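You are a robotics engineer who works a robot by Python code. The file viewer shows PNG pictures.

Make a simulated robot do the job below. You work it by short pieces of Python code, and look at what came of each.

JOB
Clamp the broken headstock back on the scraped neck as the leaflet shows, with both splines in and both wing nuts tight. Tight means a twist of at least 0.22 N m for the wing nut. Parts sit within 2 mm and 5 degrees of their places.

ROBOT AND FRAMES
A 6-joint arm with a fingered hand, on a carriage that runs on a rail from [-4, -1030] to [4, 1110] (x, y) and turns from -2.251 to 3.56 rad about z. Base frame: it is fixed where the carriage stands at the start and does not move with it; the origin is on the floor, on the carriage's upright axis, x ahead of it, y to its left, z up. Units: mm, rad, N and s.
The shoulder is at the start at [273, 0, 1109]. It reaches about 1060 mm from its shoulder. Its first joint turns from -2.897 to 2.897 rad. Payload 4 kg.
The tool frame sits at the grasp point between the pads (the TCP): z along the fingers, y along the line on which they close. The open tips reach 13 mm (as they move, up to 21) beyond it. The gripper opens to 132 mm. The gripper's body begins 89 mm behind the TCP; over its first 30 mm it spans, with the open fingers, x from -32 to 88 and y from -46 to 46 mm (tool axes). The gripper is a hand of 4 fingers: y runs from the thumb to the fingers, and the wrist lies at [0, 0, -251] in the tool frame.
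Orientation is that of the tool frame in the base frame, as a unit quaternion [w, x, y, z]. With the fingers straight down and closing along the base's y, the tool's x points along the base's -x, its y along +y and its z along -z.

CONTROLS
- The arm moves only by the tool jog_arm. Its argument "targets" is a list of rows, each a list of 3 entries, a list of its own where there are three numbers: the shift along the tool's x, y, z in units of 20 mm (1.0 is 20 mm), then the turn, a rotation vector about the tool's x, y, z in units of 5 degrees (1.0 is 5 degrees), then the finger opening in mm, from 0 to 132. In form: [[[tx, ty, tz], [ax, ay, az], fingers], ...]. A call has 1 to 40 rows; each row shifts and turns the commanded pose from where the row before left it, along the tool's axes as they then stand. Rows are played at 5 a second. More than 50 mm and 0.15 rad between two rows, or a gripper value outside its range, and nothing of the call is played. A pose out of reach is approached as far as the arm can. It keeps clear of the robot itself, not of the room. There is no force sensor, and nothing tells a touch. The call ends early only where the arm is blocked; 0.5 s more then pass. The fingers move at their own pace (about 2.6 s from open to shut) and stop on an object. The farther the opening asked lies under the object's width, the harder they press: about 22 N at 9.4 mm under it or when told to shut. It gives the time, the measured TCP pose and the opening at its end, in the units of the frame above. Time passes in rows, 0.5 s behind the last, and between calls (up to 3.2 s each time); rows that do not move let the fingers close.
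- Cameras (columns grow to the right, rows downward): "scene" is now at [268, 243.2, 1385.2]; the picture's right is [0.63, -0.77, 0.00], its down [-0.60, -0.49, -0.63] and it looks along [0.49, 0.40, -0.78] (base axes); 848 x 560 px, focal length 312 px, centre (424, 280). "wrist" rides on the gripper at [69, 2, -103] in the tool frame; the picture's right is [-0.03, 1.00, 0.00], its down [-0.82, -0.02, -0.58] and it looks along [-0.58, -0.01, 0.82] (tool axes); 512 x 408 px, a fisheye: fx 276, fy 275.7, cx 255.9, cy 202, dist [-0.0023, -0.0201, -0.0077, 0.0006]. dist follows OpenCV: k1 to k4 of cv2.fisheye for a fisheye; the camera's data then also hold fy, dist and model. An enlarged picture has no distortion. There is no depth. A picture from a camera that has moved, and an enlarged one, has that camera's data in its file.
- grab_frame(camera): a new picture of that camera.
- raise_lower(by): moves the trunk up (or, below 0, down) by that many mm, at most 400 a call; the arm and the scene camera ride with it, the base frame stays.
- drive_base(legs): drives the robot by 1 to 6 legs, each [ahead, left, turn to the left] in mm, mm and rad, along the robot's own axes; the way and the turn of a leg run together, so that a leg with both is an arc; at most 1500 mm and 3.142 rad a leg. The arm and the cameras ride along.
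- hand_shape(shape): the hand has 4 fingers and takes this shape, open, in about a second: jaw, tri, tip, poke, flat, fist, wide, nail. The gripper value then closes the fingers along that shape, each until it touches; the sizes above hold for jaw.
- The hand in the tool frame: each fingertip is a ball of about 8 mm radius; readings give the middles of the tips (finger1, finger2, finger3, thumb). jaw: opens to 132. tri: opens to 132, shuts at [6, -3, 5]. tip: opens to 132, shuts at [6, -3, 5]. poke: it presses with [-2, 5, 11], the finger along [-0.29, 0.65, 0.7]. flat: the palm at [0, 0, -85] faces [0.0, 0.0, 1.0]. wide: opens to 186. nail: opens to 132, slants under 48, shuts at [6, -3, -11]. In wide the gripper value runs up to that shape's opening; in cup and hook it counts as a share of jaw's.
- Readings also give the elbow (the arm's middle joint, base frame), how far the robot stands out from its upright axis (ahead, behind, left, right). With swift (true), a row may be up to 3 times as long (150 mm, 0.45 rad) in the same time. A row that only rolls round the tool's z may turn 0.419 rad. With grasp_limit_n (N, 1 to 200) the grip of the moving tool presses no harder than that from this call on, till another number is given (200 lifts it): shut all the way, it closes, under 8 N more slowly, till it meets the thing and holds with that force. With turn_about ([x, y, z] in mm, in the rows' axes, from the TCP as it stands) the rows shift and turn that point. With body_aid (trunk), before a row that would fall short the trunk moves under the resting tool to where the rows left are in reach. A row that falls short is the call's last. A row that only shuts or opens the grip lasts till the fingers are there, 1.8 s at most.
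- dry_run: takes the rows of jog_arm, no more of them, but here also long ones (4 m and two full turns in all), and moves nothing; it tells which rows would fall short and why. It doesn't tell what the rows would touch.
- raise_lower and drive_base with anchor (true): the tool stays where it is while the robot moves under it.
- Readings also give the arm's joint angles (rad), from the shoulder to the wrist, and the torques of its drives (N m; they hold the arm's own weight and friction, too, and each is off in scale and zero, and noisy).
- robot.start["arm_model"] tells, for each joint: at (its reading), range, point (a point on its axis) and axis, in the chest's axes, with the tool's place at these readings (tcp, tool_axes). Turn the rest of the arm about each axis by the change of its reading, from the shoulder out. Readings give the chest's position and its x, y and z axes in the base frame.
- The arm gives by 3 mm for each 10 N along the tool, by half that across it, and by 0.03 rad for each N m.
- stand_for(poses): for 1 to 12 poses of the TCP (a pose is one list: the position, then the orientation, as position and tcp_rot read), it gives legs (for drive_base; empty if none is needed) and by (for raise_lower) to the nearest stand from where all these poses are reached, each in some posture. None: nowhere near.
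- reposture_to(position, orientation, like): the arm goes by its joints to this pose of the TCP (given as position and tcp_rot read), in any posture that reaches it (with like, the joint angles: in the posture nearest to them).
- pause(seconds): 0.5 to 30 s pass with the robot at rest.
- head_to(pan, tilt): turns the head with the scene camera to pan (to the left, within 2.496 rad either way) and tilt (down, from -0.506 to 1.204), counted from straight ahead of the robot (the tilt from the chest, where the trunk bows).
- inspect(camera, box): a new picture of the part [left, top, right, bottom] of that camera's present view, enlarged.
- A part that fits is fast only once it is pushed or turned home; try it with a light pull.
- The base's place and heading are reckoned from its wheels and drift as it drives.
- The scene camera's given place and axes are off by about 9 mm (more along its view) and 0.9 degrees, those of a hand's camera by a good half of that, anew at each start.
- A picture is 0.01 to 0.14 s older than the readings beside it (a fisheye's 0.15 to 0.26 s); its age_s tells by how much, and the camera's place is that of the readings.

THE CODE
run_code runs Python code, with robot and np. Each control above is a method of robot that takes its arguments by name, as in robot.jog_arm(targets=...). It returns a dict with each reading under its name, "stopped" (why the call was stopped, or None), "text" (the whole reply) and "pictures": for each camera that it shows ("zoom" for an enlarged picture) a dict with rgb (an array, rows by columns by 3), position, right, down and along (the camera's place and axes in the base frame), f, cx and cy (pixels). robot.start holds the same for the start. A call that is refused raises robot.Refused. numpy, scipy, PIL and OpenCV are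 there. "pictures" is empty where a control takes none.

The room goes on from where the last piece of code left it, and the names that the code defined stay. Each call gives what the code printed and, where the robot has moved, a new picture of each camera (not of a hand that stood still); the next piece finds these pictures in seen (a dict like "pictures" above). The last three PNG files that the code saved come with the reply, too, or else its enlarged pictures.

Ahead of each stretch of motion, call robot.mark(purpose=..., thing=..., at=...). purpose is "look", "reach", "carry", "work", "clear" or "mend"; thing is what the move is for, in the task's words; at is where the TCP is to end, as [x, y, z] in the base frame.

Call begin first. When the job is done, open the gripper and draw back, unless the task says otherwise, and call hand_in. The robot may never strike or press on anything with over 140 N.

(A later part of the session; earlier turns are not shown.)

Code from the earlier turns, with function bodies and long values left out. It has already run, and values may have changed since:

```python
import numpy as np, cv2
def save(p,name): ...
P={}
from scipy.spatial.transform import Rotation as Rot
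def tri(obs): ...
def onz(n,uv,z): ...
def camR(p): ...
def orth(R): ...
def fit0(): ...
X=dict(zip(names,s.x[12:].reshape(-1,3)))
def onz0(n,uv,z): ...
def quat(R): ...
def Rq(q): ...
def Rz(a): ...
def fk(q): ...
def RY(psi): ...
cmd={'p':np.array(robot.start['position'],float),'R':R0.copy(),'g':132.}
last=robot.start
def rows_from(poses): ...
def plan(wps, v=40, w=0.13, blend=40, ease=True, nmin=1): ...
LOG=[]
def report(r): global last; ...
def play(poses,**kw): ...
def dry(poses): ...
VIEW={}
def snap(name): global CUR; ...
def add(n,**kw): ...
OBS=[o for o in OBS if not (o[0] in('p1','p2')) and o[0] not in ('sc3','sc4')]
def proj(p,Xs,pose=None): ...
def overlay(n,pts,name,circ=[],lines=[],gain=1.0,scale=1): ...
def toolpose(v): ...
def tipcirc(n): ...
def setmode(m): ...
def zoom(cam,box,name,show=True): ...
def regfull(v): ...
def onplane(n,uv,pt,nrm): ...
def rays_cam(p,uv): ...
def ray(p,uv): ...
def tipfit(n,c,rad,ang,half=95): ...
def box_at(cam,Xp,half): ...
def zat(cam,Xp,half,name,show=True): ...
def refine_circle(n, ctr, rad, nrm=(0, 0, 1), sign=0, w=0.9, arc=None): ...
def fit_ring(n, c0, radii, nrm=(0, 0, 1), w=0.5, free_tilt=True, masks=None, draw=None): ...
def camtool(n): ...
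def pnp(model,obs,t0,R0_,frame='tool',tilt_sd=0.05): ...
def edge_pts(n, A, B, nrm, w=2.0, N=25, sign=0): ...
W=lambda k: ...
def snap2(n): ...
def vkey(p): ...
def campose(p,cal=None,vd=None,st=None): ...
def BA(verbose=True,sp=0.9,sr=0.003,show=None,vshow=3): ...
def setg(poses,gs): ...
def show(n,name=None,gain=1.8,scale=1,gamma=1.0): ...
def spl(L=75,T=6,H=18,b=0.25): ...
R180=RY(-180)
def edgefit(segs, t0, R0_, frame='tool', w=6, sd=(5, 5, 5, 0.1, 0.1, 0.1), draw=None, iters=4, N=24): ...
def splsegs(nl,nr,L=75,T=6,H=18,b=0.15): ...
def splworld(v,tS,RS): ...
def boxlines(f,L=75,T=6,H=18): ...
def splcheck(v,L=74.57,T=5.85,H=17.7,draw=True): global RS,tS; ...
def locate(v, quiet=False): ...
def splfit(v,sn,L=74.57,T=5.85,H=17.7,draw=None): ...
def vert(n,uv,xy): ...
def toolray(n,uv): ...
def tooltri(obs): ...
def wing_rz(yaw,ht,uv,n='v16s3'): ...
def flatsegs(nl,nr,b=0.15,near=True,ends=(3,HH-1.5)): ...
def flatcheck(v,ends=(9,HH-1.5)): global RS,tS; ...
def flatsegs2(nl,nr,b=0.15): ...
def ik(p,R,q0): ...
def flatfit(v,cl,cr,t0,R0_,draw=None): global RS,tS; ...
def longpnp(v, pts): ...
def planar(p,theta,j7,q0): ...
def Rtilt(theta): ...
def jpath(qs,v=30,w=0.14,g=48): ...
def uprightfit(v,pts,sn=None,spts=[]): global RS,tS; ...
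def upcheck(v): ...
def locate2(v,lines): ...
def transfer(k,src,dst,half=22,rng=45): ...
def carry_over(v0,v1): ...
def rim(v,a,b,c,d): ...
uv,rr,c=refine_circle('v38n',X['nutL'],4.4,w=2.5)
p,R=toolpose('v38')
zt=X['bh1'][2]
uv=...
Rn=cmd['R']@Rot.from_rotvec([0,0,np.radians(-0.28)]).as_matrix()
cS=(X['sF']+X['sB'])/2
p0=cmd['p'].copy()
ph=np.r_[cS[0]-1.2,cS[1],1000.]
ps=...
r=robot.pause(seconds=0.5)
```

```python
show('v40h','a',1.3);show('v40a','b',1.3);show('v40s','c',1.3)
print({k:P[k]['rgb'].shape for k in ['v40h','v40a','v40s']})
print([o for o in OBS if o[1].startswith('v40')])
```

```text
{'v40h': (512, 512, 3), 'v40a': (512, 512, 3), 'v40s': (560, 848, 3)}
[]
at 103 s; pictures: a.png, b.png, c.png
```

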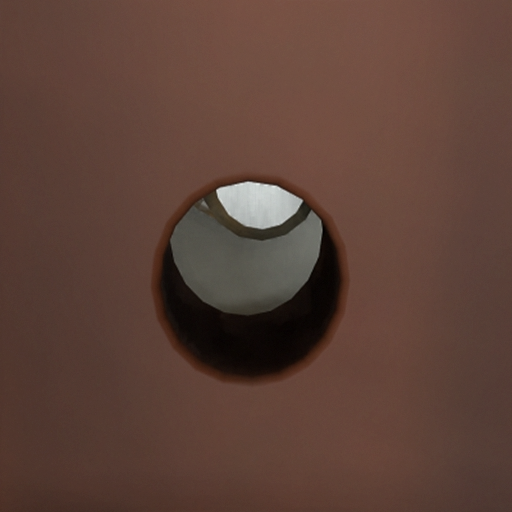

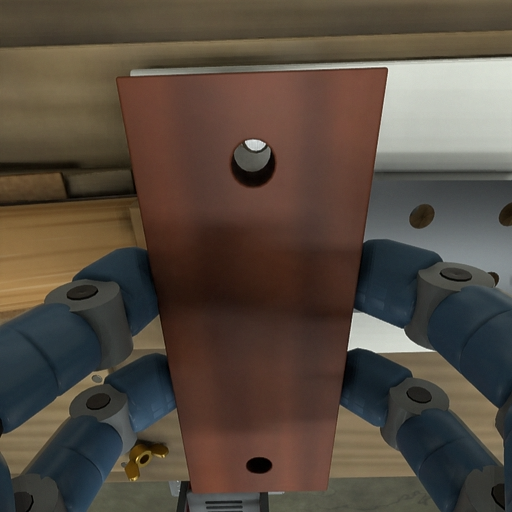

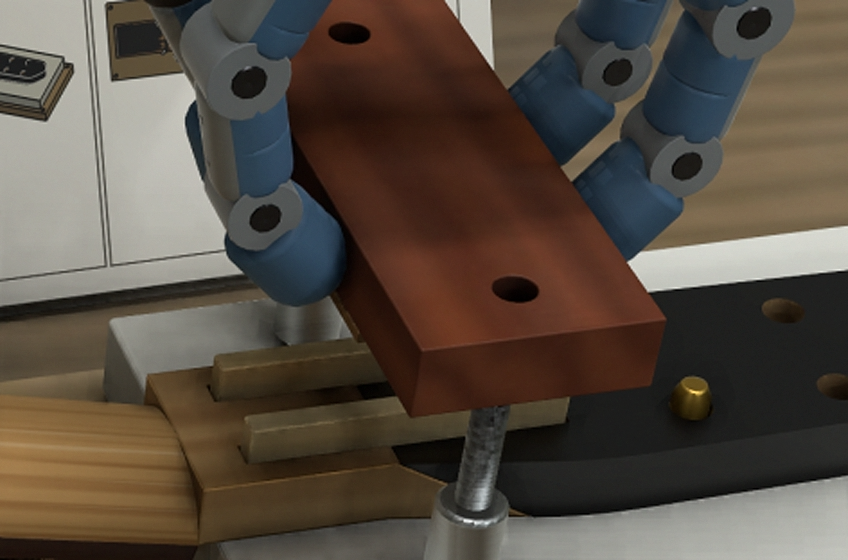

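```python
def tz(n,uv,z):
    o,d=toolray(n,uv);return o+d*(z-o[2])/d[2]
print('cam',camtool('v40h')[0])
for z in (-3.5,): 
    print('hole top',tz('v40h',(250,281),z), 'edges',tz('v40h',(152,281),z),tz('v40h',(348,281),z))
print('hole low',tz('v40h',(247,235),12.5),tz('v40h',(170,240),12.5),tz('v40h',(323,235),12.5))
print('stud top',tz('v40h',(259,178),19.5),tz('v40h',(261,227),19.5),tz('v40h',(261,240),20.5))
print('rear',tz('v40a',(253.3,163),-3.5),'front',tz('v40a',(259,465),-3.5))
for uv in [(116.5,78),(388,67.5),(193,493),(327,490)]: print(tz('v40a',uv,-3.5))
print(toolpose('v40'),VIEW['v40']['p'])
for k in ['j2','c2','sc2','p1','kb2','sB','sF']: print(k,X[k],proj(P['v40a'],X[k]),proj(P['v40s'],X[k]))
show('v40h','a',1.6,2)
```

```text
cam [ 65.18  -0.52 -92.98]
hole top [49.47  0.41 -3.5 ] edges [49.61 -4.64 -3.5 ] [49.34  5.47 -3.5 ]
hole low [49.2   0.45 12.5 ] [49.05 -4.18 12.5 ] [49.08  5.   12.5 ]
stud top [51.36  1.33 19.5 ] [48.58  1.41 19.5 ] [47.67  1.42 20.5 ]
rear [49.5  0.5 -3.5] front [-51.37   0.81  -3.5 ]
[ 65.06 -25.31  -3.5 ]
[65.35 26.17 -3.5 ]
[-67.69 -25.    -3.5 ]
[-67.29  26.95  -3.5 ]
(array([854.99, 314.45, 999.5 ]), array([[ 1., -0.,  0.],
       [-0., -1., -0.],
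       [ 0.,  0., -1.]])) [854.4 313.8 999.5]
j2 [871.16 244.51 935.74] [[424.07 215.81]] [[637.29 328.77]]
c2 [922.1  356.28 919.1 ] [[132.53  71.33]] [[109.27 319.85]]
sc2 [752.84 421.34 889.62] [[ 97.95 378.65]] [[ 31.06 937.83]]
p1 [841.19 244.86 941.98] [[412.63 289.83]] [[693.49 383.43]]
kb2 [878.13 361.62 935.64] [[131.44 207.28]] [[147.19 374.49]]
sB [906.5  311.71 980.44] [[259.66 137.63]] [[337.01 115.48]]
sF [806.43 311.98 980.49] [[261.95 414.8 ]] [[496.35 373.82]]
at 103 s; pictures: a.png
```

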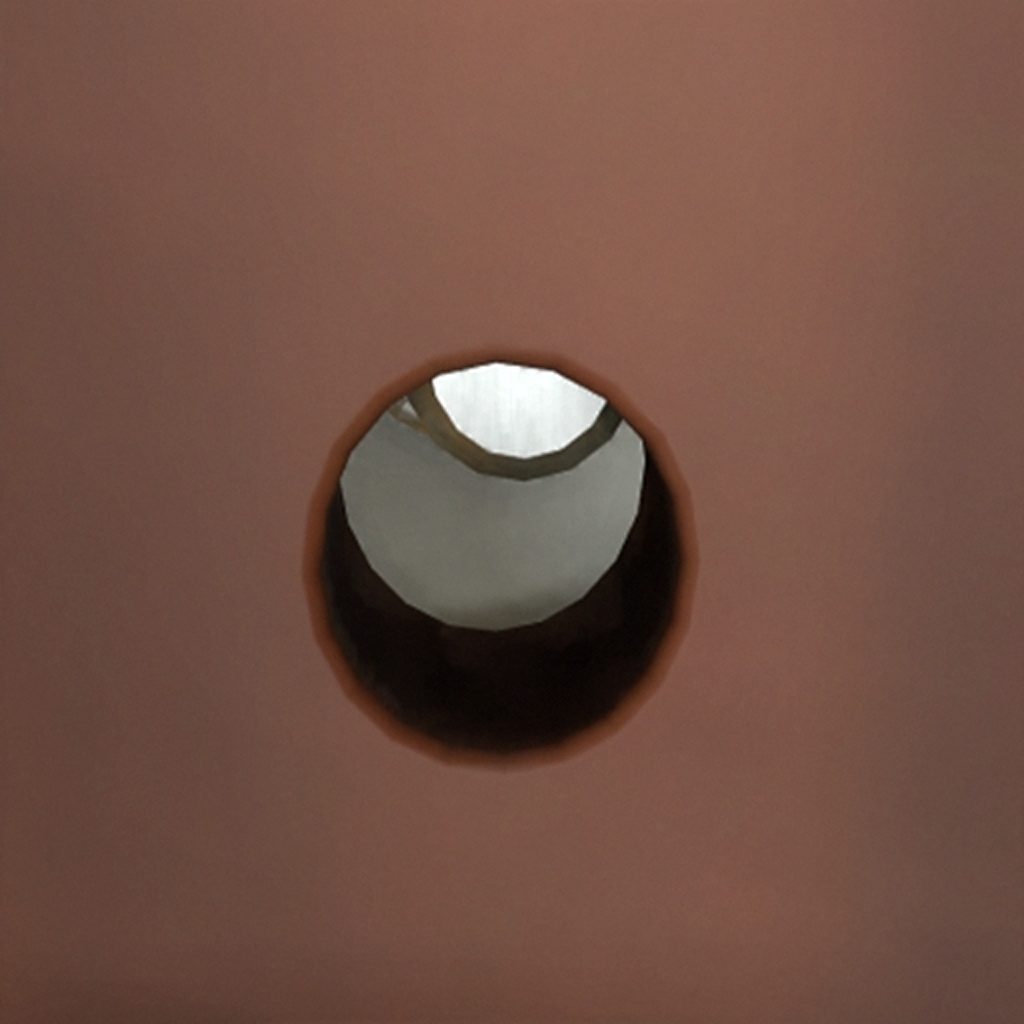

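```python
add('v40a',j2=(422,216),c2=(130,70),sc2=(97,379));add('v40h',sB=(260,177))
add('v40s',p1=(693,384),j2=(782,310),kb2=(147,374))
locate('v40')
try: locate(vkey(P['v40s']))
except Exception as e: print('e',e)
mod={'r':(50,0,0),'f':(-50,0,0),'rl':(50,0,16),'a':(65.75,-26,0),'b':(65.75,26,0),'c':(-65.75,-26,0),'d':(-65.75,26,0)}
ob=[('r','v40h',(250,280.5)),('rl','v40h',(247,235)),('r','v40a',(253.3,163)),('f','v40a',(259,465)),('a','v40a',(116.5,78)),('b','v40a',(388,67.5)),('c','v40a',(193,493)),('d','v40a',(327,490))]
tb,Rb=pnp(mod,ob,[0,0,-3.5],np.eye(3))
p,R=toolpose('v40');print(p,np.degrees(Rot.from_matrix(R@R180.T).as_rotvec()))
for k,s in (('r','sB'),('f','sF')):
    h=p+R@(tb+Rb@(np.array(mod[k])+[0,0,16]));print(k,h,X[s]-h, proj(P['v40s'],p+R@(tb+Rb@np.array(mod[k]))))
overlay('v40s',[X['sF'],X['p1'],X['j2']],'a',[(X['sF']-[0,0,d],4) for d in (10,20,30)]+[(X['sF']-[0,0,35],8)]+[(p+R@(tb+Rb@np.array(mod[k])),5) for k in 'rf'],gain=1.3)
```

```text
v40 corr [ 0.01 -1.11 -0.26] [ 0.08  0.06 -0.02] res {'j2': [-0.1, -0.1], 'c2': [-0.5, 1.2], 'sc2': [-0.4, -0.4], 'sB': [0.2, -0.1]}
S1 corr [ 0.14 -0.31  0.27] [ 0.05  0.01 -0.  ] res {'sc1': [0.2, -0.3], 'sc2': [-0.0, 0.1], 'pg1': [-0.4, -0.2], 'pg2': [0.1, 1.2], 'sc4': [-0.7, -0.3], 'sc3': [-0.5, -0.3], 'Aa': [0.4, 2.5], 'Ab': [-0.5, -1.1], 'Ba': [-0.4, -0.3], 'Bb': [0.8, 0.7], 'nutL': [-0.1, 0.2], 'js2': [0.6, 0.3], 'bh1': [0.4, 0.2], 'sF': [-1.2, -1.5], 'sB': [0.3, 0.7], 'k1a': [2.2, 3.5], 'k1b': [-1.7, -0.1], 'k2a': [-0.1, -0.1], 'k2b': [-1.2, -0.9], 'j2': [-144.6, 18.7], 'j3': [0.3, -0.3], 'j4': [0.3, 0.2], 'wA2': [-0.3, -0.7], 'c2': [1.5, -1.4], 'kb2': [0.2, 0.4], 'p1': [0.6, -0.6], 'kb1': [2.4, 0.4], 'bh2': [0.2, -0.2]}
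pnp t [-0.64  0.66 -3.43] drot [-0.07 -0.79 -0.25] rms px 0.44 sd [0.05 0.1  0.24 0.26 0.17 0.11]
[855.   313.34 999.24] [-0.04 -0.05 -0.25]
r [904.14 312.66 986.03] [ 2.37 -0.95 -5.58] [[348.18  37.89]]
f [804.15 312.66 987.32] [ 2.28 -0.68 -6.83] [[514.65 289.16]]
at 103 s; pictures: a.png
```

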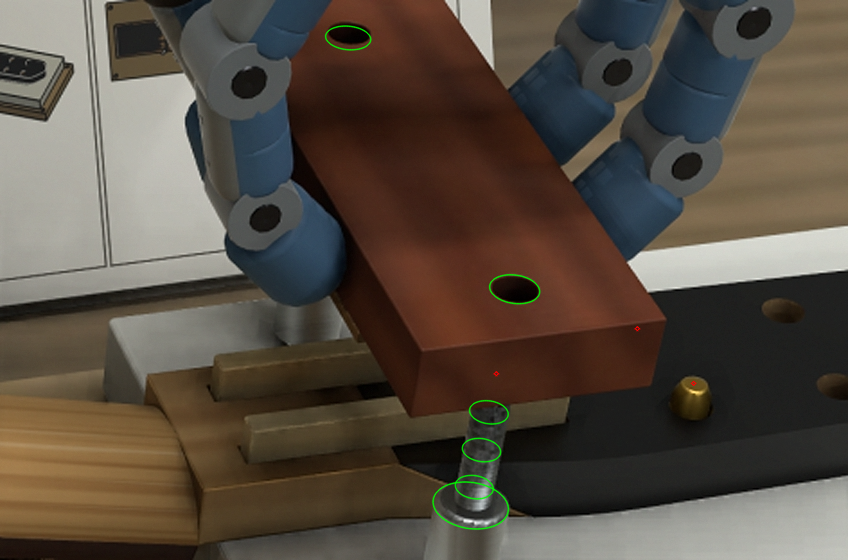

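```python
OBS[:]=[o for o in OBS if not(o[0]=='j2' and o[1]=='v40s')]
locate('S1',True)
robot.mark(purpose='carry',thing='clamp bar',at=[857.4,311.0,961])
c=cmd['p']+[2.15,-0.85,0]
ps=[(c+[0,0,-0.5],R180,40),(c+[0,0,-1.5],R180,40),(c+[0,0,-3],R180,40),(c+[0,0,-5],R180,40),(c+[0,0,-7],R180,40),(c+[0,0,-9],R180,40),(c+[0,0,-11.5],R180,40),(c+[0,0,-14],R180,40)]
r=play(ps);r=robot.pause(seconds=0.5);report(r)
snap2('v41');zoom('wrist',P['v40h'].get('box') or box_at('wrist',X['sB']+[0,0,5],22),'v41h');zat('scene',[830,312,975],32,'v41s')
```

```text
S1 corr [ 0.1  -0.14  0.22] [ 0.03  0.01 -0.01] res {'Aa': [0.4, 2.5], 'p1': [1.0, 1.8], 'k1a': [2.1, 3.6], 'kb1': [2.3, 0.5]}
t 104.9 stop None pos [857.2 310.9 985.2] err [-0.21 -0.09 -0.8 ] roterr(deg) [ 0.    0.   -0.34] grip 47.8
  q [0.182, 0.599, 0.0, 1.637, -0.002, 0.906, 1.396] tau [0.25, -25.53, -0.05, -8.75, -0.31, 0.05, 0.04] chest [272.7, 417.9, 1107.4]
t 105.4 stop None pos [857.4 311.  985. ] err [-0.01  0.01 -1.  ] roterr(deg) [ 0.    0.   -0.34] grip 47.5
  q [0.18, 0.599, 0.0, 1.637, -0.002, 0.906, 1.396] tau [-0.01, -26.19, 0.01, -8.56, -0.05, -0.01, -0.01] chest [272.7, 417.8, 1107.4]
at 105 s; pictures: scene, wrist, v41h.png, v41s.png
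```

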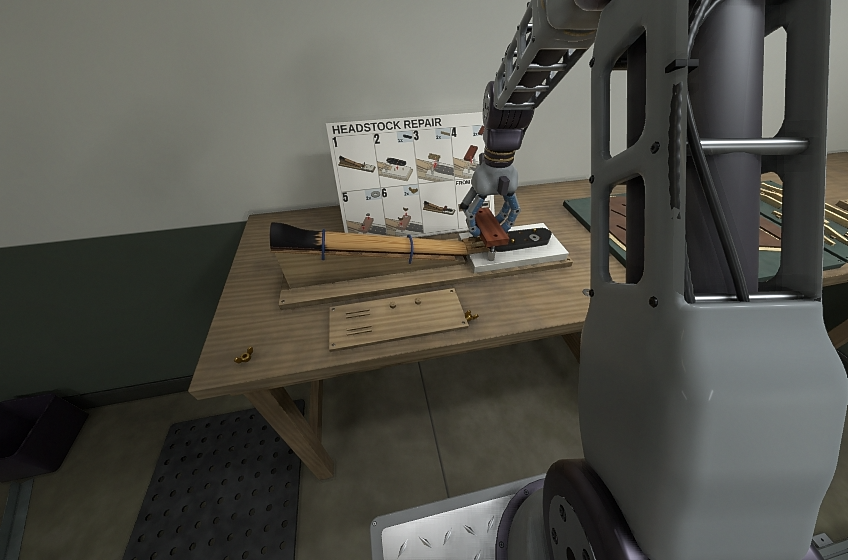

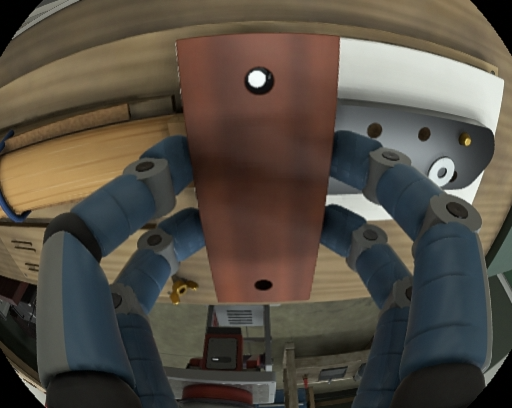

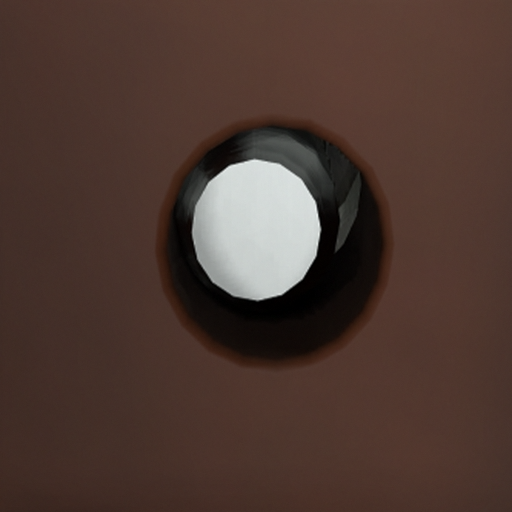

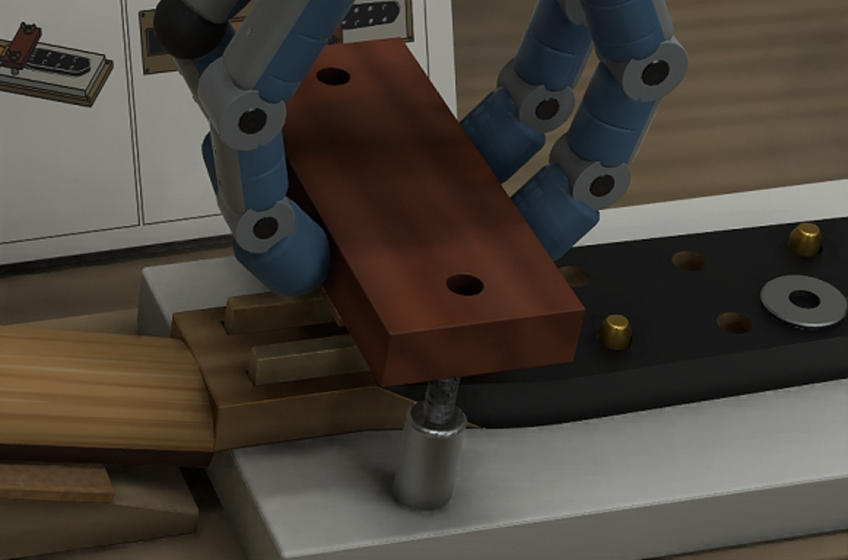

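```python
ps=plan([(cmd['p']+[0,0.4,-4],R180,40),((857.4,311.45,961.3),R180,40)],v=5,blend=3)
print(len(ps));r=play(ps)
snap2('v42');zat('scene',[830,312,955],32,'v42s')
```

```text
7
t 107.0 stop None pos [858.4 310.8 962.3] err [ 1.   -0.65  1.  ] roterr(deg) [ 0.    0.   -0.34] grip 47.8
  q [0.18, 0.632, 0.0, 1.651, -0.002, 0.86, 1.396] tau [-0.03, -25.22, -0.1, -8.99, -0.13, -0.79, 0.01] chest [272.5, 417.8, 1107.5]
at 107 s; pictures: scene, wrist, v42s.png
```

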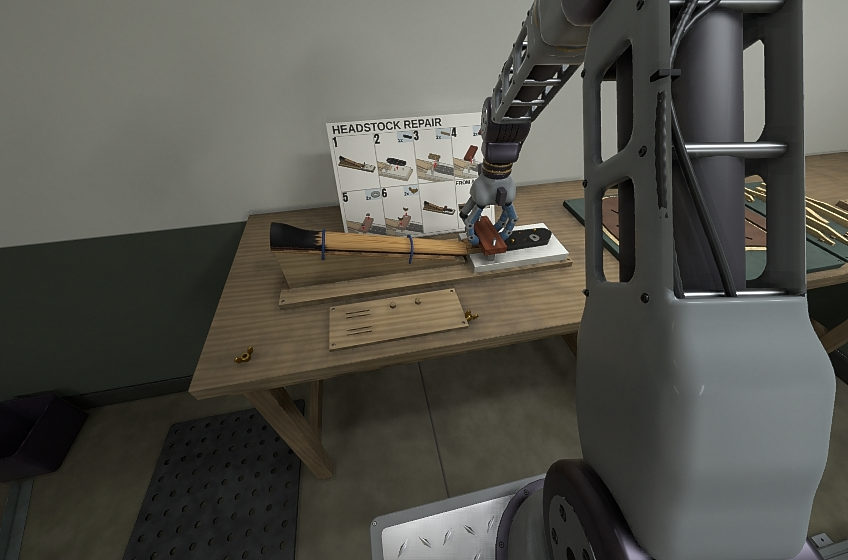

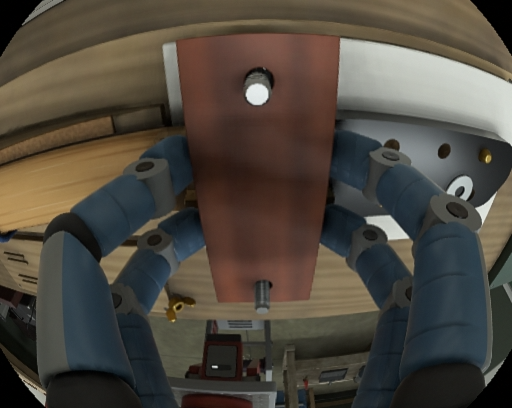

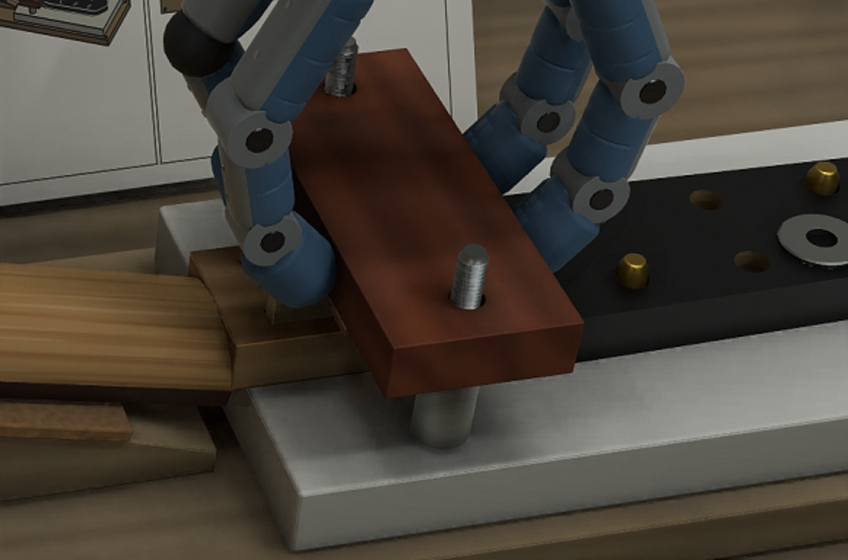

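```python
zoom('wrist',[136,10,386,330],'v42a',show=True)
zat('scene',[806,312,962],12,'v42t')
print('hole F',vert('v42s',(467,299),X['sF'][:2]),'top',vert('v42s',(474,252),X['sF'][:2]))
print('hole B',vert('v42s',(340,88),X['sB'][:2]),'top',vert('v42s',(345,43),X['sB'][:2]))
for l in LOG[-4:]: print(l['t'],l['position'],l['joint torques'])
```

```text
hole F [806.16 311.46 965.21] top [806.41 311.95 980.2 ]
hole B [906.26 311.15 965.06] top [906.43 311.54 979.91]
102.9 [854.4, 313.8, 999.5] [-0.09, -26.01, -0.06, -8.59, -0.01, 0.0, 0.03]
104.9 [857.2, 310.9, 985.2] [0.25, -25.53, -0.05, -8.75, -0.31, 0.05, 0.04]
105.4 [857.4, 311.0, 985.0] [-0.01, -26.19, 0.01, -8.56, -0.05, -0.01, -0.01]
107.0 [858.4, 310.8, 962.3] [-0.03, -25.22, -0.1, -8.99, -0.13, -0.79, 0.01]
at 107 s; pictures: v42a.png, v42t.png
```

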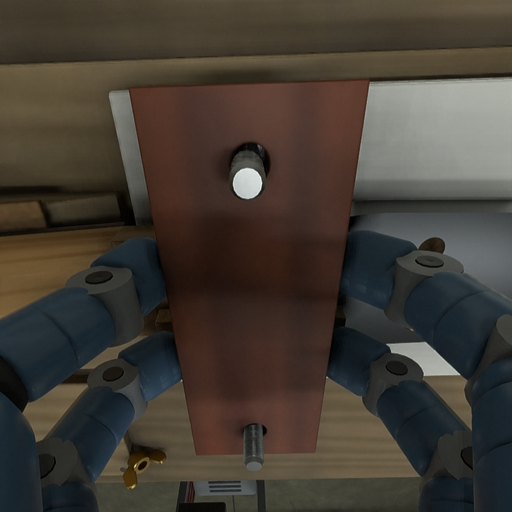

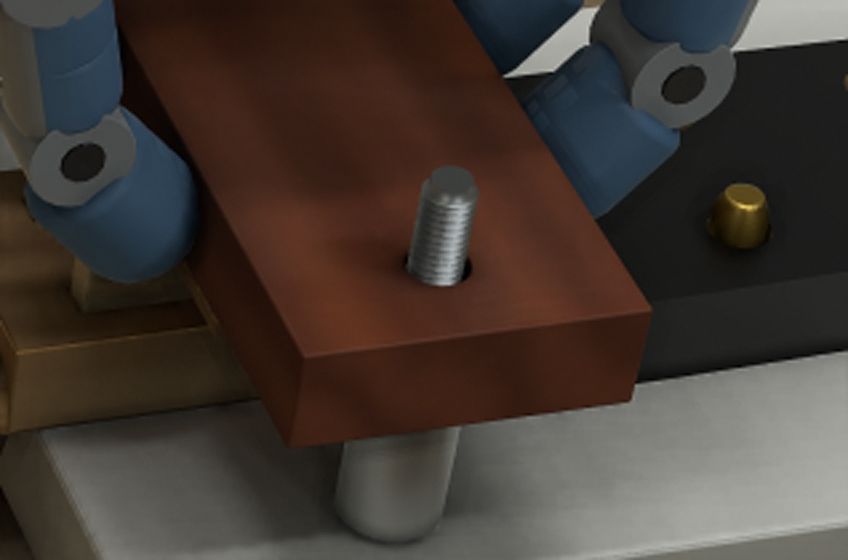

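```python
robot.mark(purpose='clear',thing='clamp bar',at=[857,305,1004])
p0=cmd['p'].copy()
ps=[(p0+[0,0,0.3],R180,64),(p0+[0,0,0.8],R180,64),(p0+[0,0,2],R180,64)]
sv=dict(cmd);cmd['p']=ps[-1][0];cmd['g']=64
ps+=plan([((857.4,311.4,985),R180,64),((856,305,1006),R180,64)],v=14,blend=10)
cmd.update(sv);r=play(ps)
robot.mark(purpose='reach',thing='washer',at=[827.2,185.9,931])
r=robot.hand_shape(shape='nail');cmd['g']=132;report(r)
W=X['wA2']
ps=plan([((850,255,1006),R180,34),((W[0]-17.6,W[1]-0.4,985),R180,34),((W[0]-17.6,W[1]-0.4,958),R180,34)],v=20,blend=25)
ps=setg(ps,[34]);print(len(ps));r=play(ps);r=robot.pause(seconds=0.5);report(r)
snap2('v43');zat('wrist',W,60,'v43a');zat('scene',W,30,'v43s')
```

```text
t 110.0 stop None pos [ 857.2  305.9 1006.5] err [1.2 0.9 0.5] roterr(deg) [ 0.    0.   -0.34] grip 63.9
  q [0.192, 0.574, 0.0, 1.618, -0.002, 0.949, 1.386] tau [-0.51, -24.77, 0.03, -8.64, -0.07, 0.08, 0.06] chest [272.6, 417.8, 1107.5]
t 110.9 stop None pos [ 857.3  306.  1006.2] err [1.3 1.  0.2] roterr(deg) [ 0.    0.   -0.34] grip 126.1
  q [0.19, 0.574, 0.0, 1.618, -0.002, 0.949, 1.386] tau [-0.2, -25.16, -0.2, -8.41, -0.03, 0.01, -0.01] chest [272.6, 417.8, 1107.5]
10
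t 113.6 stop None pos [827.1 186.  957.7] err [ 0.04  0.46 -0.3 ] roterr(deg) [-0.11 -0.   -0.23] grip 34.6
  q [0.396, 0.649, 0.0, 1.63, -0.002, 0.864, 1.18] tau [-0.03, -26.81, -0.08, -7.72, -0.05, -0.03, 0.0] chest [272.6, 417.8, 1107.5]
t 114.1 stop None pos [827.1 186.  957.8] err [ 0.04  0.46 -0.2 ] roterr(deg) [-0.11 -0.   -0.23] grip 34.0
  q [0.396, 0.648, 0.0, 1.63, -0.002, 0.864, 1.182] tau [-0.06, -26.27, -0.11, -7.98, -0.06, 0.0, 0.03] chest [272.6, 417.8, 1107.5]
at 114 s; pictures: scene, wrist, v43a.png, v43s.png
```

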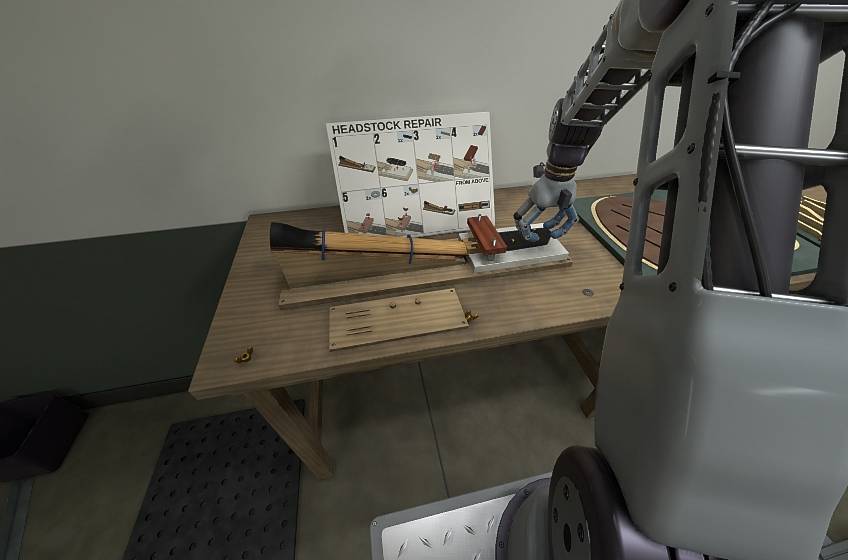

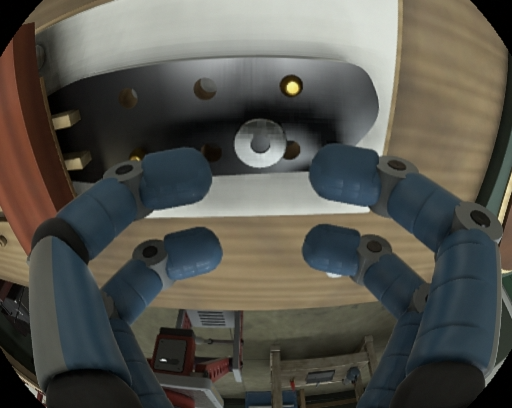

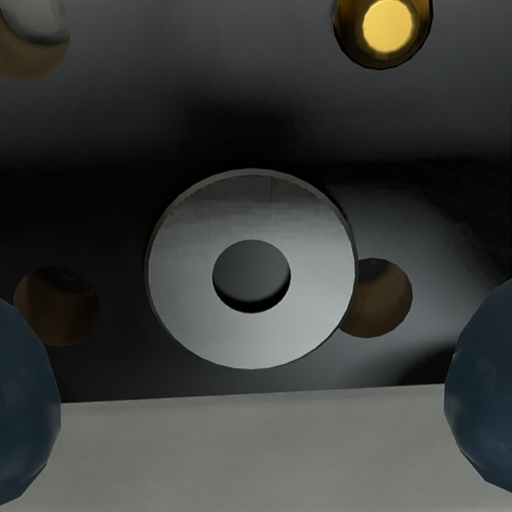

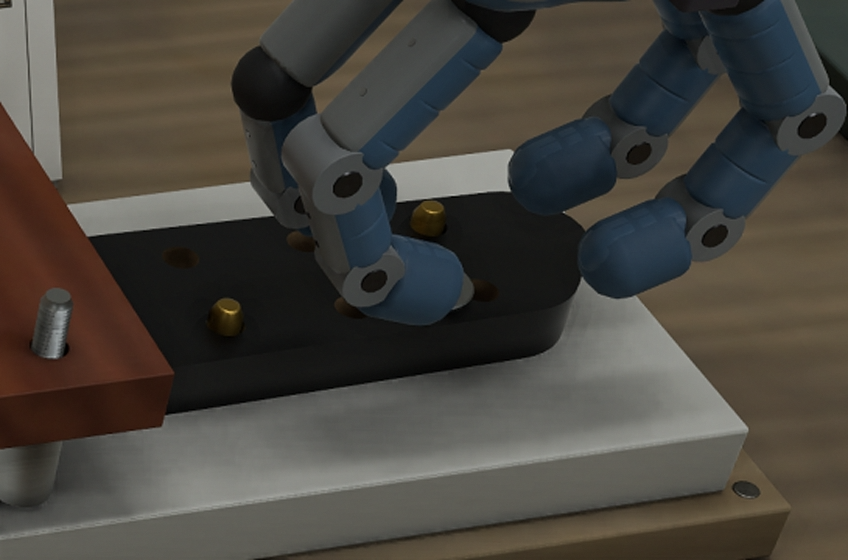

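```python
c,nn,e=fit_ring('v43a',X['wA2'],[(12,0),(4.42,0)],w=0.9,free_tilt=False,draw='a')
p,R=toolpose('v43');print(c,e,'tool',R.T@(c-p),p)
print(tz('v43a',(251.5,276),p[2]-937.7))
for k in ['finger1','finger2','finger3','thumb']:
    pass
print({k:v for k,v in last.items() if k not in('pictures','text')})
```

```text
[842.72 186.23 933.69] 0.10763833642775955 tool [15.03  0.31 24.11] [827.69 186.65 957.8 ]
[16.78  0.31 20.1 ]
{'stopped': None, 't': 114.1, 'position': [827.1, 186.0, 957.8], 'tcp_rot': [0.001, 1.0, -0.002, 0.0], 'grip_width': 34.0, 'shape': 'nail', 'fingertips': [[18.3, 25.4, -10.8], [-17.9, 25.3, -11.3], [-17.2, -24.8, -11.3], [17.8, -24.8, -10.7]], 'joint angles': [0.396, 0.648, 0.0, 1.63, -0.002, 0.864, 1.182], 'joint torques': [-0.06, -26.27, -0.11, -7.98, -0.06, 0.0, 0.03], 'elbow': [538.1, 305.6, 1426.1], 'trunk travel left (down, up)': [-425.0, 203.0], 'robot x, y, heading': [-1.1, 419.7, -0.001], 'stands out': [921.0, 300.0, 922.0, 1679.0], 'chest position': [272.6, 417.8, 1107.5], 'chest axes': [[1.0, 0.0001, 0.0], [-0.0001, 1.0, 0.0], [0.0, 0.0, 1.0]], 'head pan, tilt': [-0.201, 0.782]}
at 114 s; pictures: a.png
```

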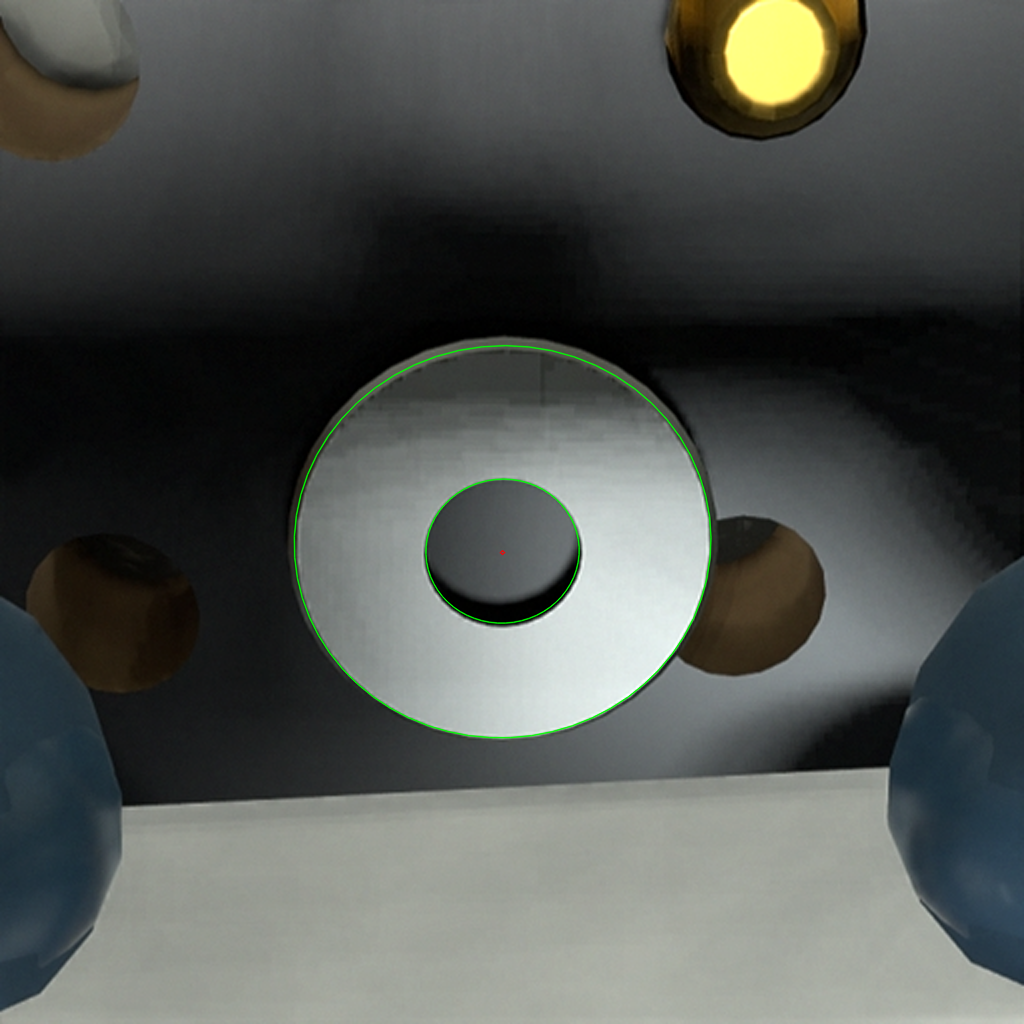

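```python
c=cmd['p']+[-0.9,-0.3,0]
ps=plan([((c[0],c[1],948),R180,34),((c[0],c[1],937),R180,34)],v=7,blend=3,ease=False)
ps=[(cmd['p']+[-0.3,-0.1,-2],R180,34),(np.r_[c[:2],951],R180,34),(np.r_[c[:2],945],R180,34),(np.r_[c[:2],939.5],R180,34),(np.r_[c[:2],935.5],R180,34),(np.r_[c[:2],932.5],R180,34),(np.r_[c[:2],930.9],R180,34)]
r=play(ps)
snap2('v44');zat('scene',X['wA2'],22,'v44s')
```

```text
t 115.9 stop None pos [826.5 184.4 932.4] err [ 0.34 -0.84  1.5 ] roterr(deg) [-0.11 -0.11 -0.23] grip 34.6
  q [0.4, 0.682, 0.0, 1.646, 0.0, 0.81, 1.176] tau [0.12, -23.33, -0.14, -6.65, 0.0, -0.28, -0.05] chest [272.4, 417.9, 1107.5]
at 116 s; pictures: scene, wrist, v44s.png
```

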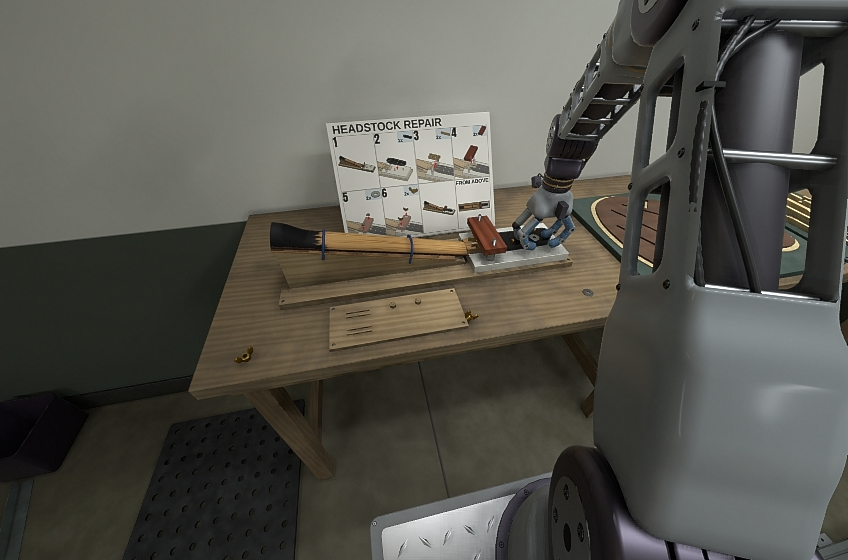

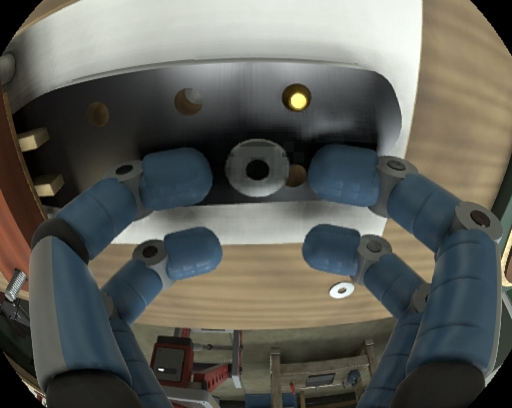

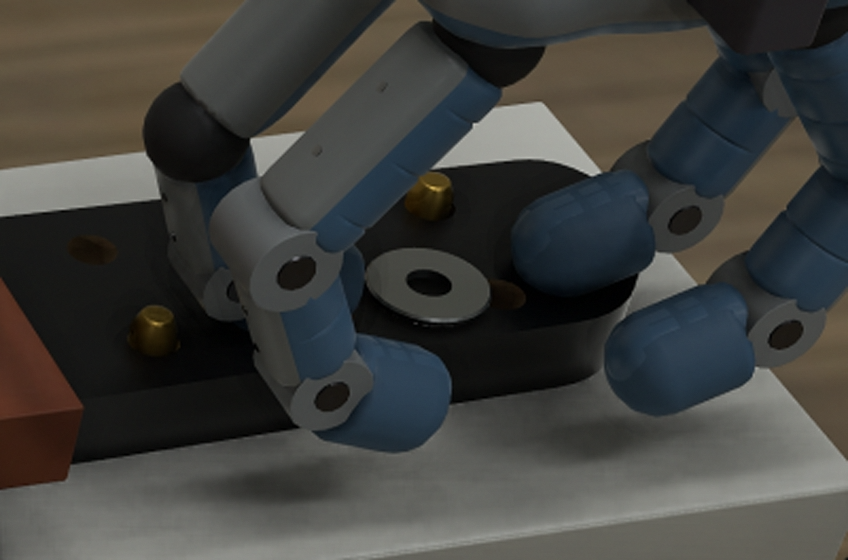

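```python
p0=cmd['p'].copy()
r=play([(p0,R180,0)],grasp_limit_n=5)
robot.mark(purpose='carry',thing='washer',at=[889,311.5,964])
r=play([(p0+[0,0,z],R180,0) for z in (5,13,21,29)])
snap2('v45');zoom('wrist',[186,105,336,245],'v45a');zat('scene',cmd['p']+[18,0,0],25,'v45s')
```

```text
t 116.6 stop None pos [826.7 184.4 932.3] err [ 0.54 -0.84  1.4 ] roterr(deg) [-0.11 -0.11 -0.23] grip 24.9
  q [0.4, 0.682, 0.0, 1.646, 0.0, 0.81, 1.176] tau [0.24, -24.03, -0.19, -6.5, -0.09, 0.09, -0.03] chest [272.5, 417.9, 1107.5]
t 117.9 stop None pos [824.5 186.4 960.1] err [-1.66  1.16  0.2 ] roterr(deg) [-0.11  0.11 -0.11] grip 1.2
  q [0.396, 0.642, 0.0, 1.635, -0.002, 0.862, 1.18] tau [-0.02, -25.98, 0.05, -8.3, -0.06, 0.12, 0.01] chest [272.7, 417.8, 1107.4]
at 118 s; pictures: scene, wrist, v45a.png, v45s.png
```

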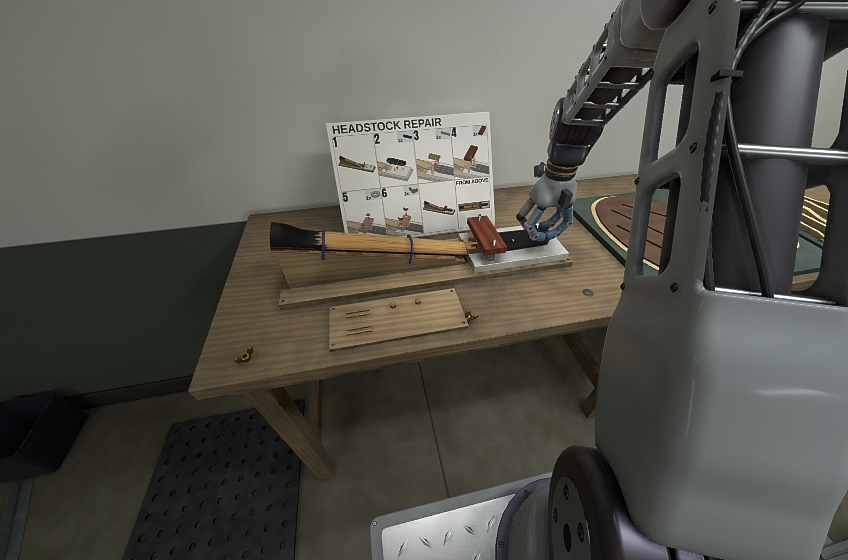

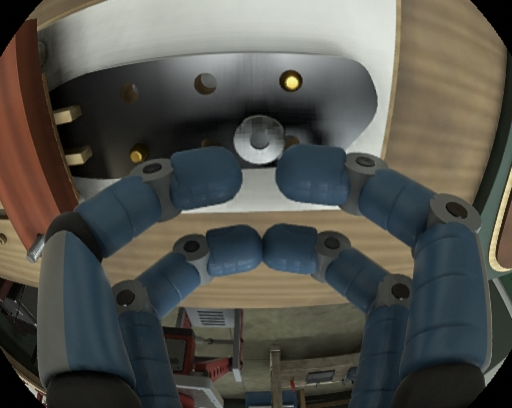

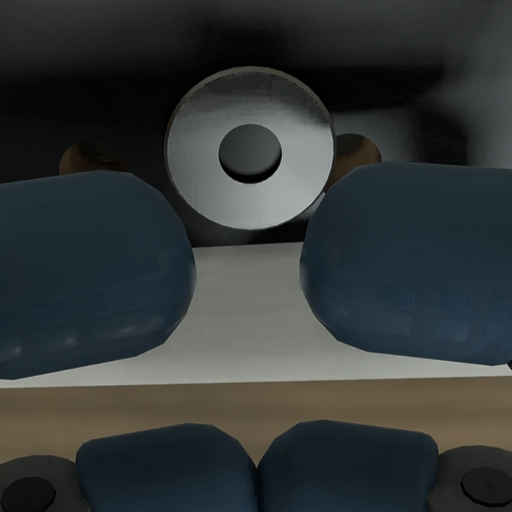

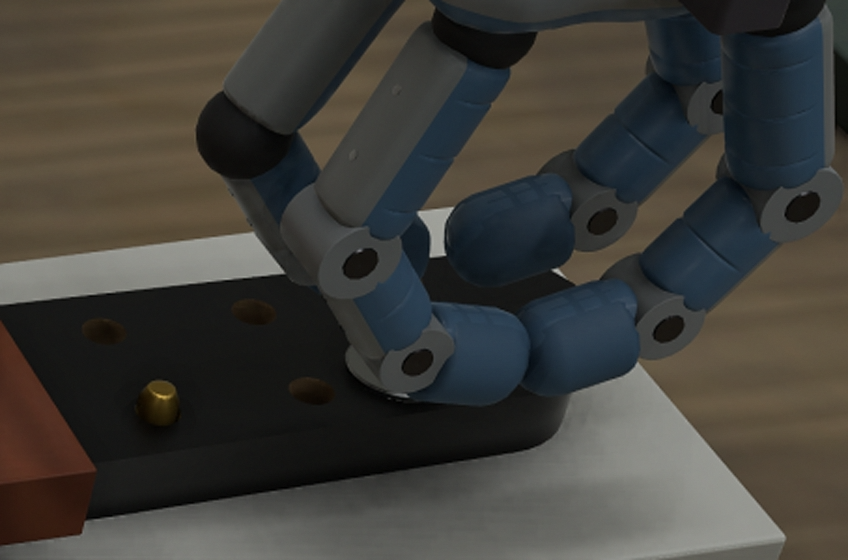

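```python
print(onz('v45a',(250.5,153.5),937.7),X['wA2'])
robot.mark(purpose='mend',thing='washer',at=[826.2,185.4,930.5])
c=np.array([826.2,185.4])
ps=[(np.r_[c,z],R180,31) for z in (958,953,947,941,936,932.5,930.5,930.5)]
r=play(ps)
print(r['fingertips'])
r=play([(cmd['p'],R180,0)]*4,grasp_limit_n=5);print(r['fingertips'])
snap2('v46');zoom('wrist',[186,105,336,245],'v46a')
```

```text
[842.91 186.87 937.7 ] [844.66 185.94 937.69]
t 119.6 stop None pos [826.3 185.9 932.4] err [0.1 0.5 1.9] roterr(deg) [ 0.   -0.11 -0.34] grip 30.9
  q [0.396, 0.681, 0.0, 1.651, 0.0, 0.806, 1.18] tau [0.72, -23.48, -0.06, -5.1, -0.13, 0.24, -0.02] chest [272.5, 417.8, 1107.5]
[[18.0, 23.3, -11.5], [-18.1, 24.7, -10.8], [-18.1, -23.3, -10.8], [17.9, -23.0, -11.3]]
t 120.9 stop None pos [826.1 186.  931.8] err [-0.1  0.6  1.3] roterr(deg) [ 0.   -0.11 -0.34] grip 11.3
  q [0.396, 0.681, 0.0, 1.653, 0.0, 0.805, 1.178] tau [-0.47, -23.61, -0.24, -6.56, -0.06, 0.21, 0.03] chest [272.5, 417.7, 1107.5]
[[17.9, 15.0, -11.4], [-18.8, 8.1, -9.7], [-18.3, -8.9, -11.0], [18.2, -18.6, -12.2]]
at 121 s; pictures: scene, wrist, v46a.png
```

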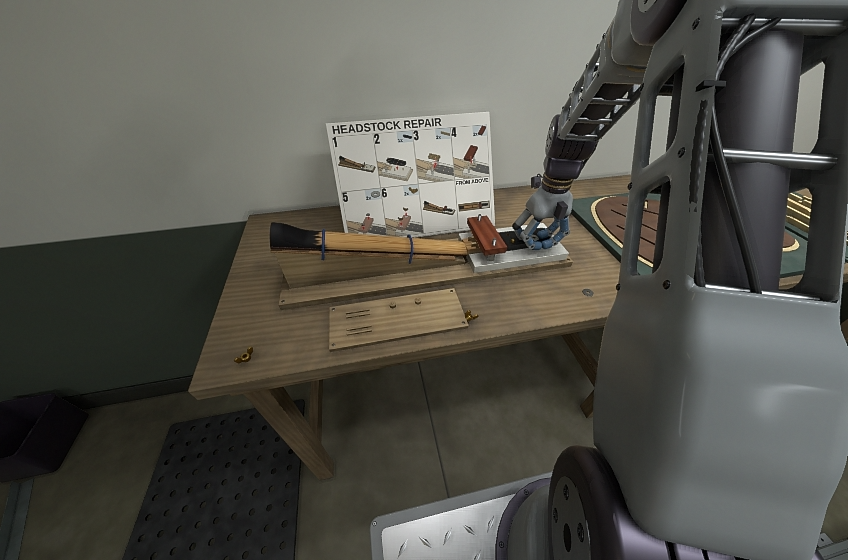

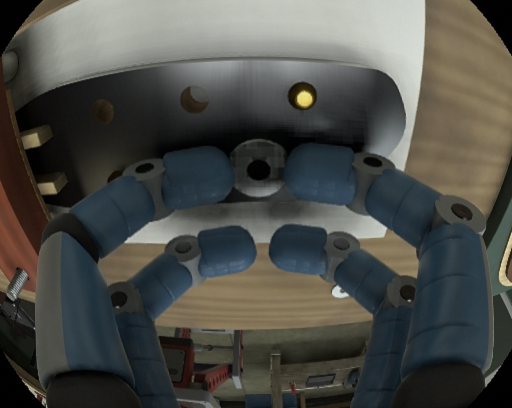

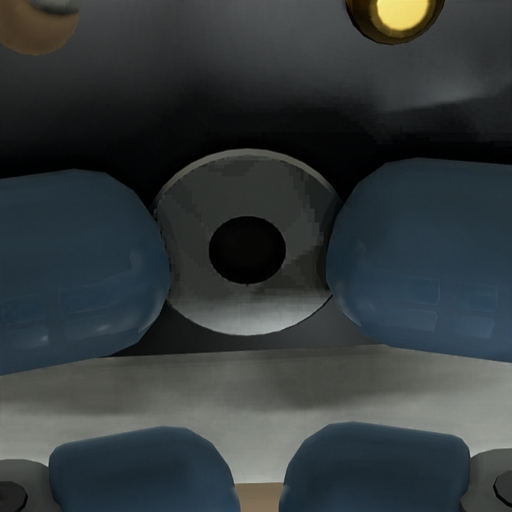

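```python
robot.mark(purpose='carry',thing='washer',at=[889,311.5,964])
p0=cmd['p'].copy()
r=play([(p0+[0,0,z],R180,0) for z in (4,11,19,27)]);print(r['fingertips'])
snap2('v47');zoom('wrist',[206,120,316,230],'v47a');zat('scene',cmd['p']+[18,0,0],25,'v47s')
```

```text
t 122.2 stop None pos [825.  187.2 956.9] err [-1.2  1.8 -0.6] roterr(deg) [-0.11 -0.11 -0.23] grip 8.0
  q [0.398, 0.646, 0.0, 1.637, -0.002, 0.857, 1.18] tau [-0.04, -26.07, -0.19, -7.75, -0.07, 0.06, 0.02] chest [272.6, 417.8, 1107.5]
[[17.4, 15.9, -10.1], [-17.0, 6.6, -11.9], [-17.9, -5.4, -11.8], [17.9, -15.5, -9.5]]
at 122 s; pictures: scene, wrist, v47a.png, v47s.png
```

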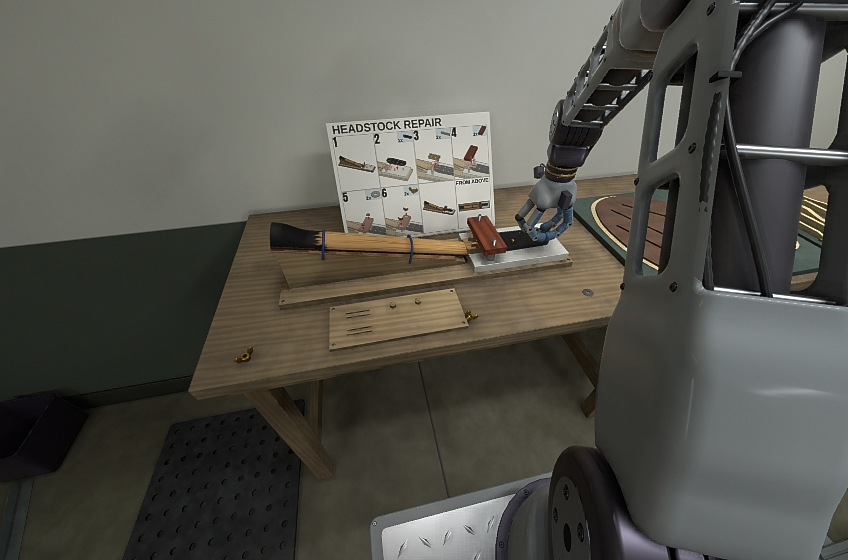

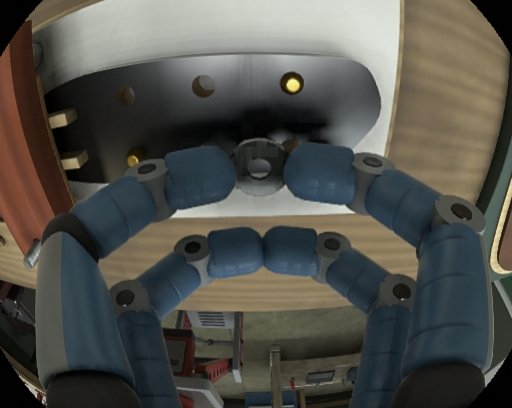

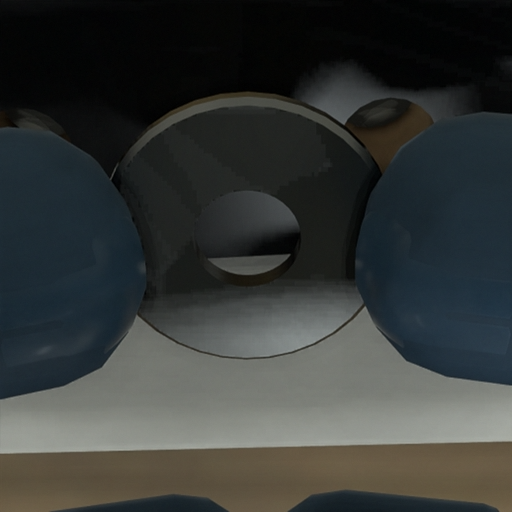

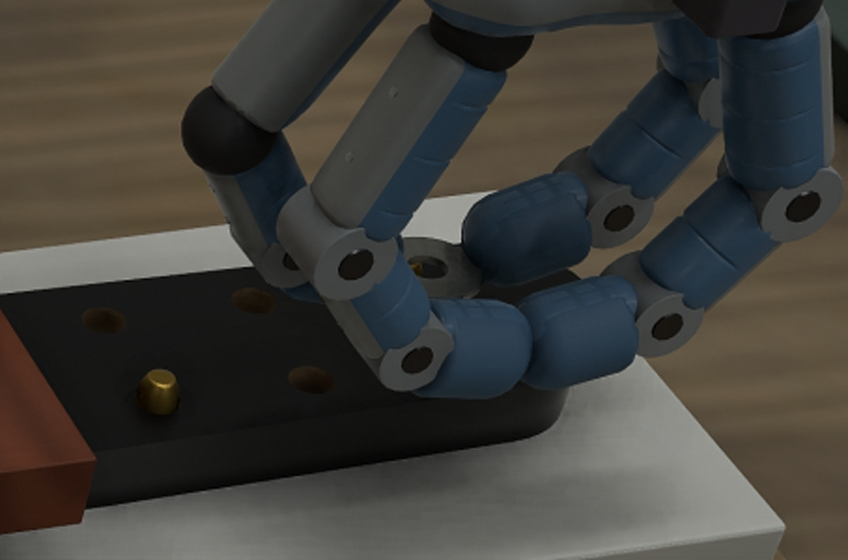

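```python
def wfit(n,t0,draw='a',w=0.6):
    v=P[n]['view'];p,R=toolpose(v)
    def mk(j,uv):
        if j==1: return True
        q=tz(n,uv,t0[2]);return abs(q[1]-t0[1])<8.3
    c,nn,e=fit_ring(n,p+R@np.array(t0),[(11.62,0),(4.42,0)],w=w,masks=mk,draw=draw)
    t=R.T@(c-p);print('tool',t,'normal',nn,'tilt',np.degrees(np.arccos(nn[2])),'e',e);return t,nn
print(tz('v47a',(249,238),-3.9))
t0=tz('v47a',(249,238),-3.9)
tw,nw=wfit('v47a',t0,w=0.4)
```

```text
[17.16 -0.16 -3.9 ]
tool [16.81 -0.32 -3.58] normal [0.   0.01 1.  ] tilt 0.7342617880107656 e 0.02070551524207609
at 122 s; pictures: a.png
```

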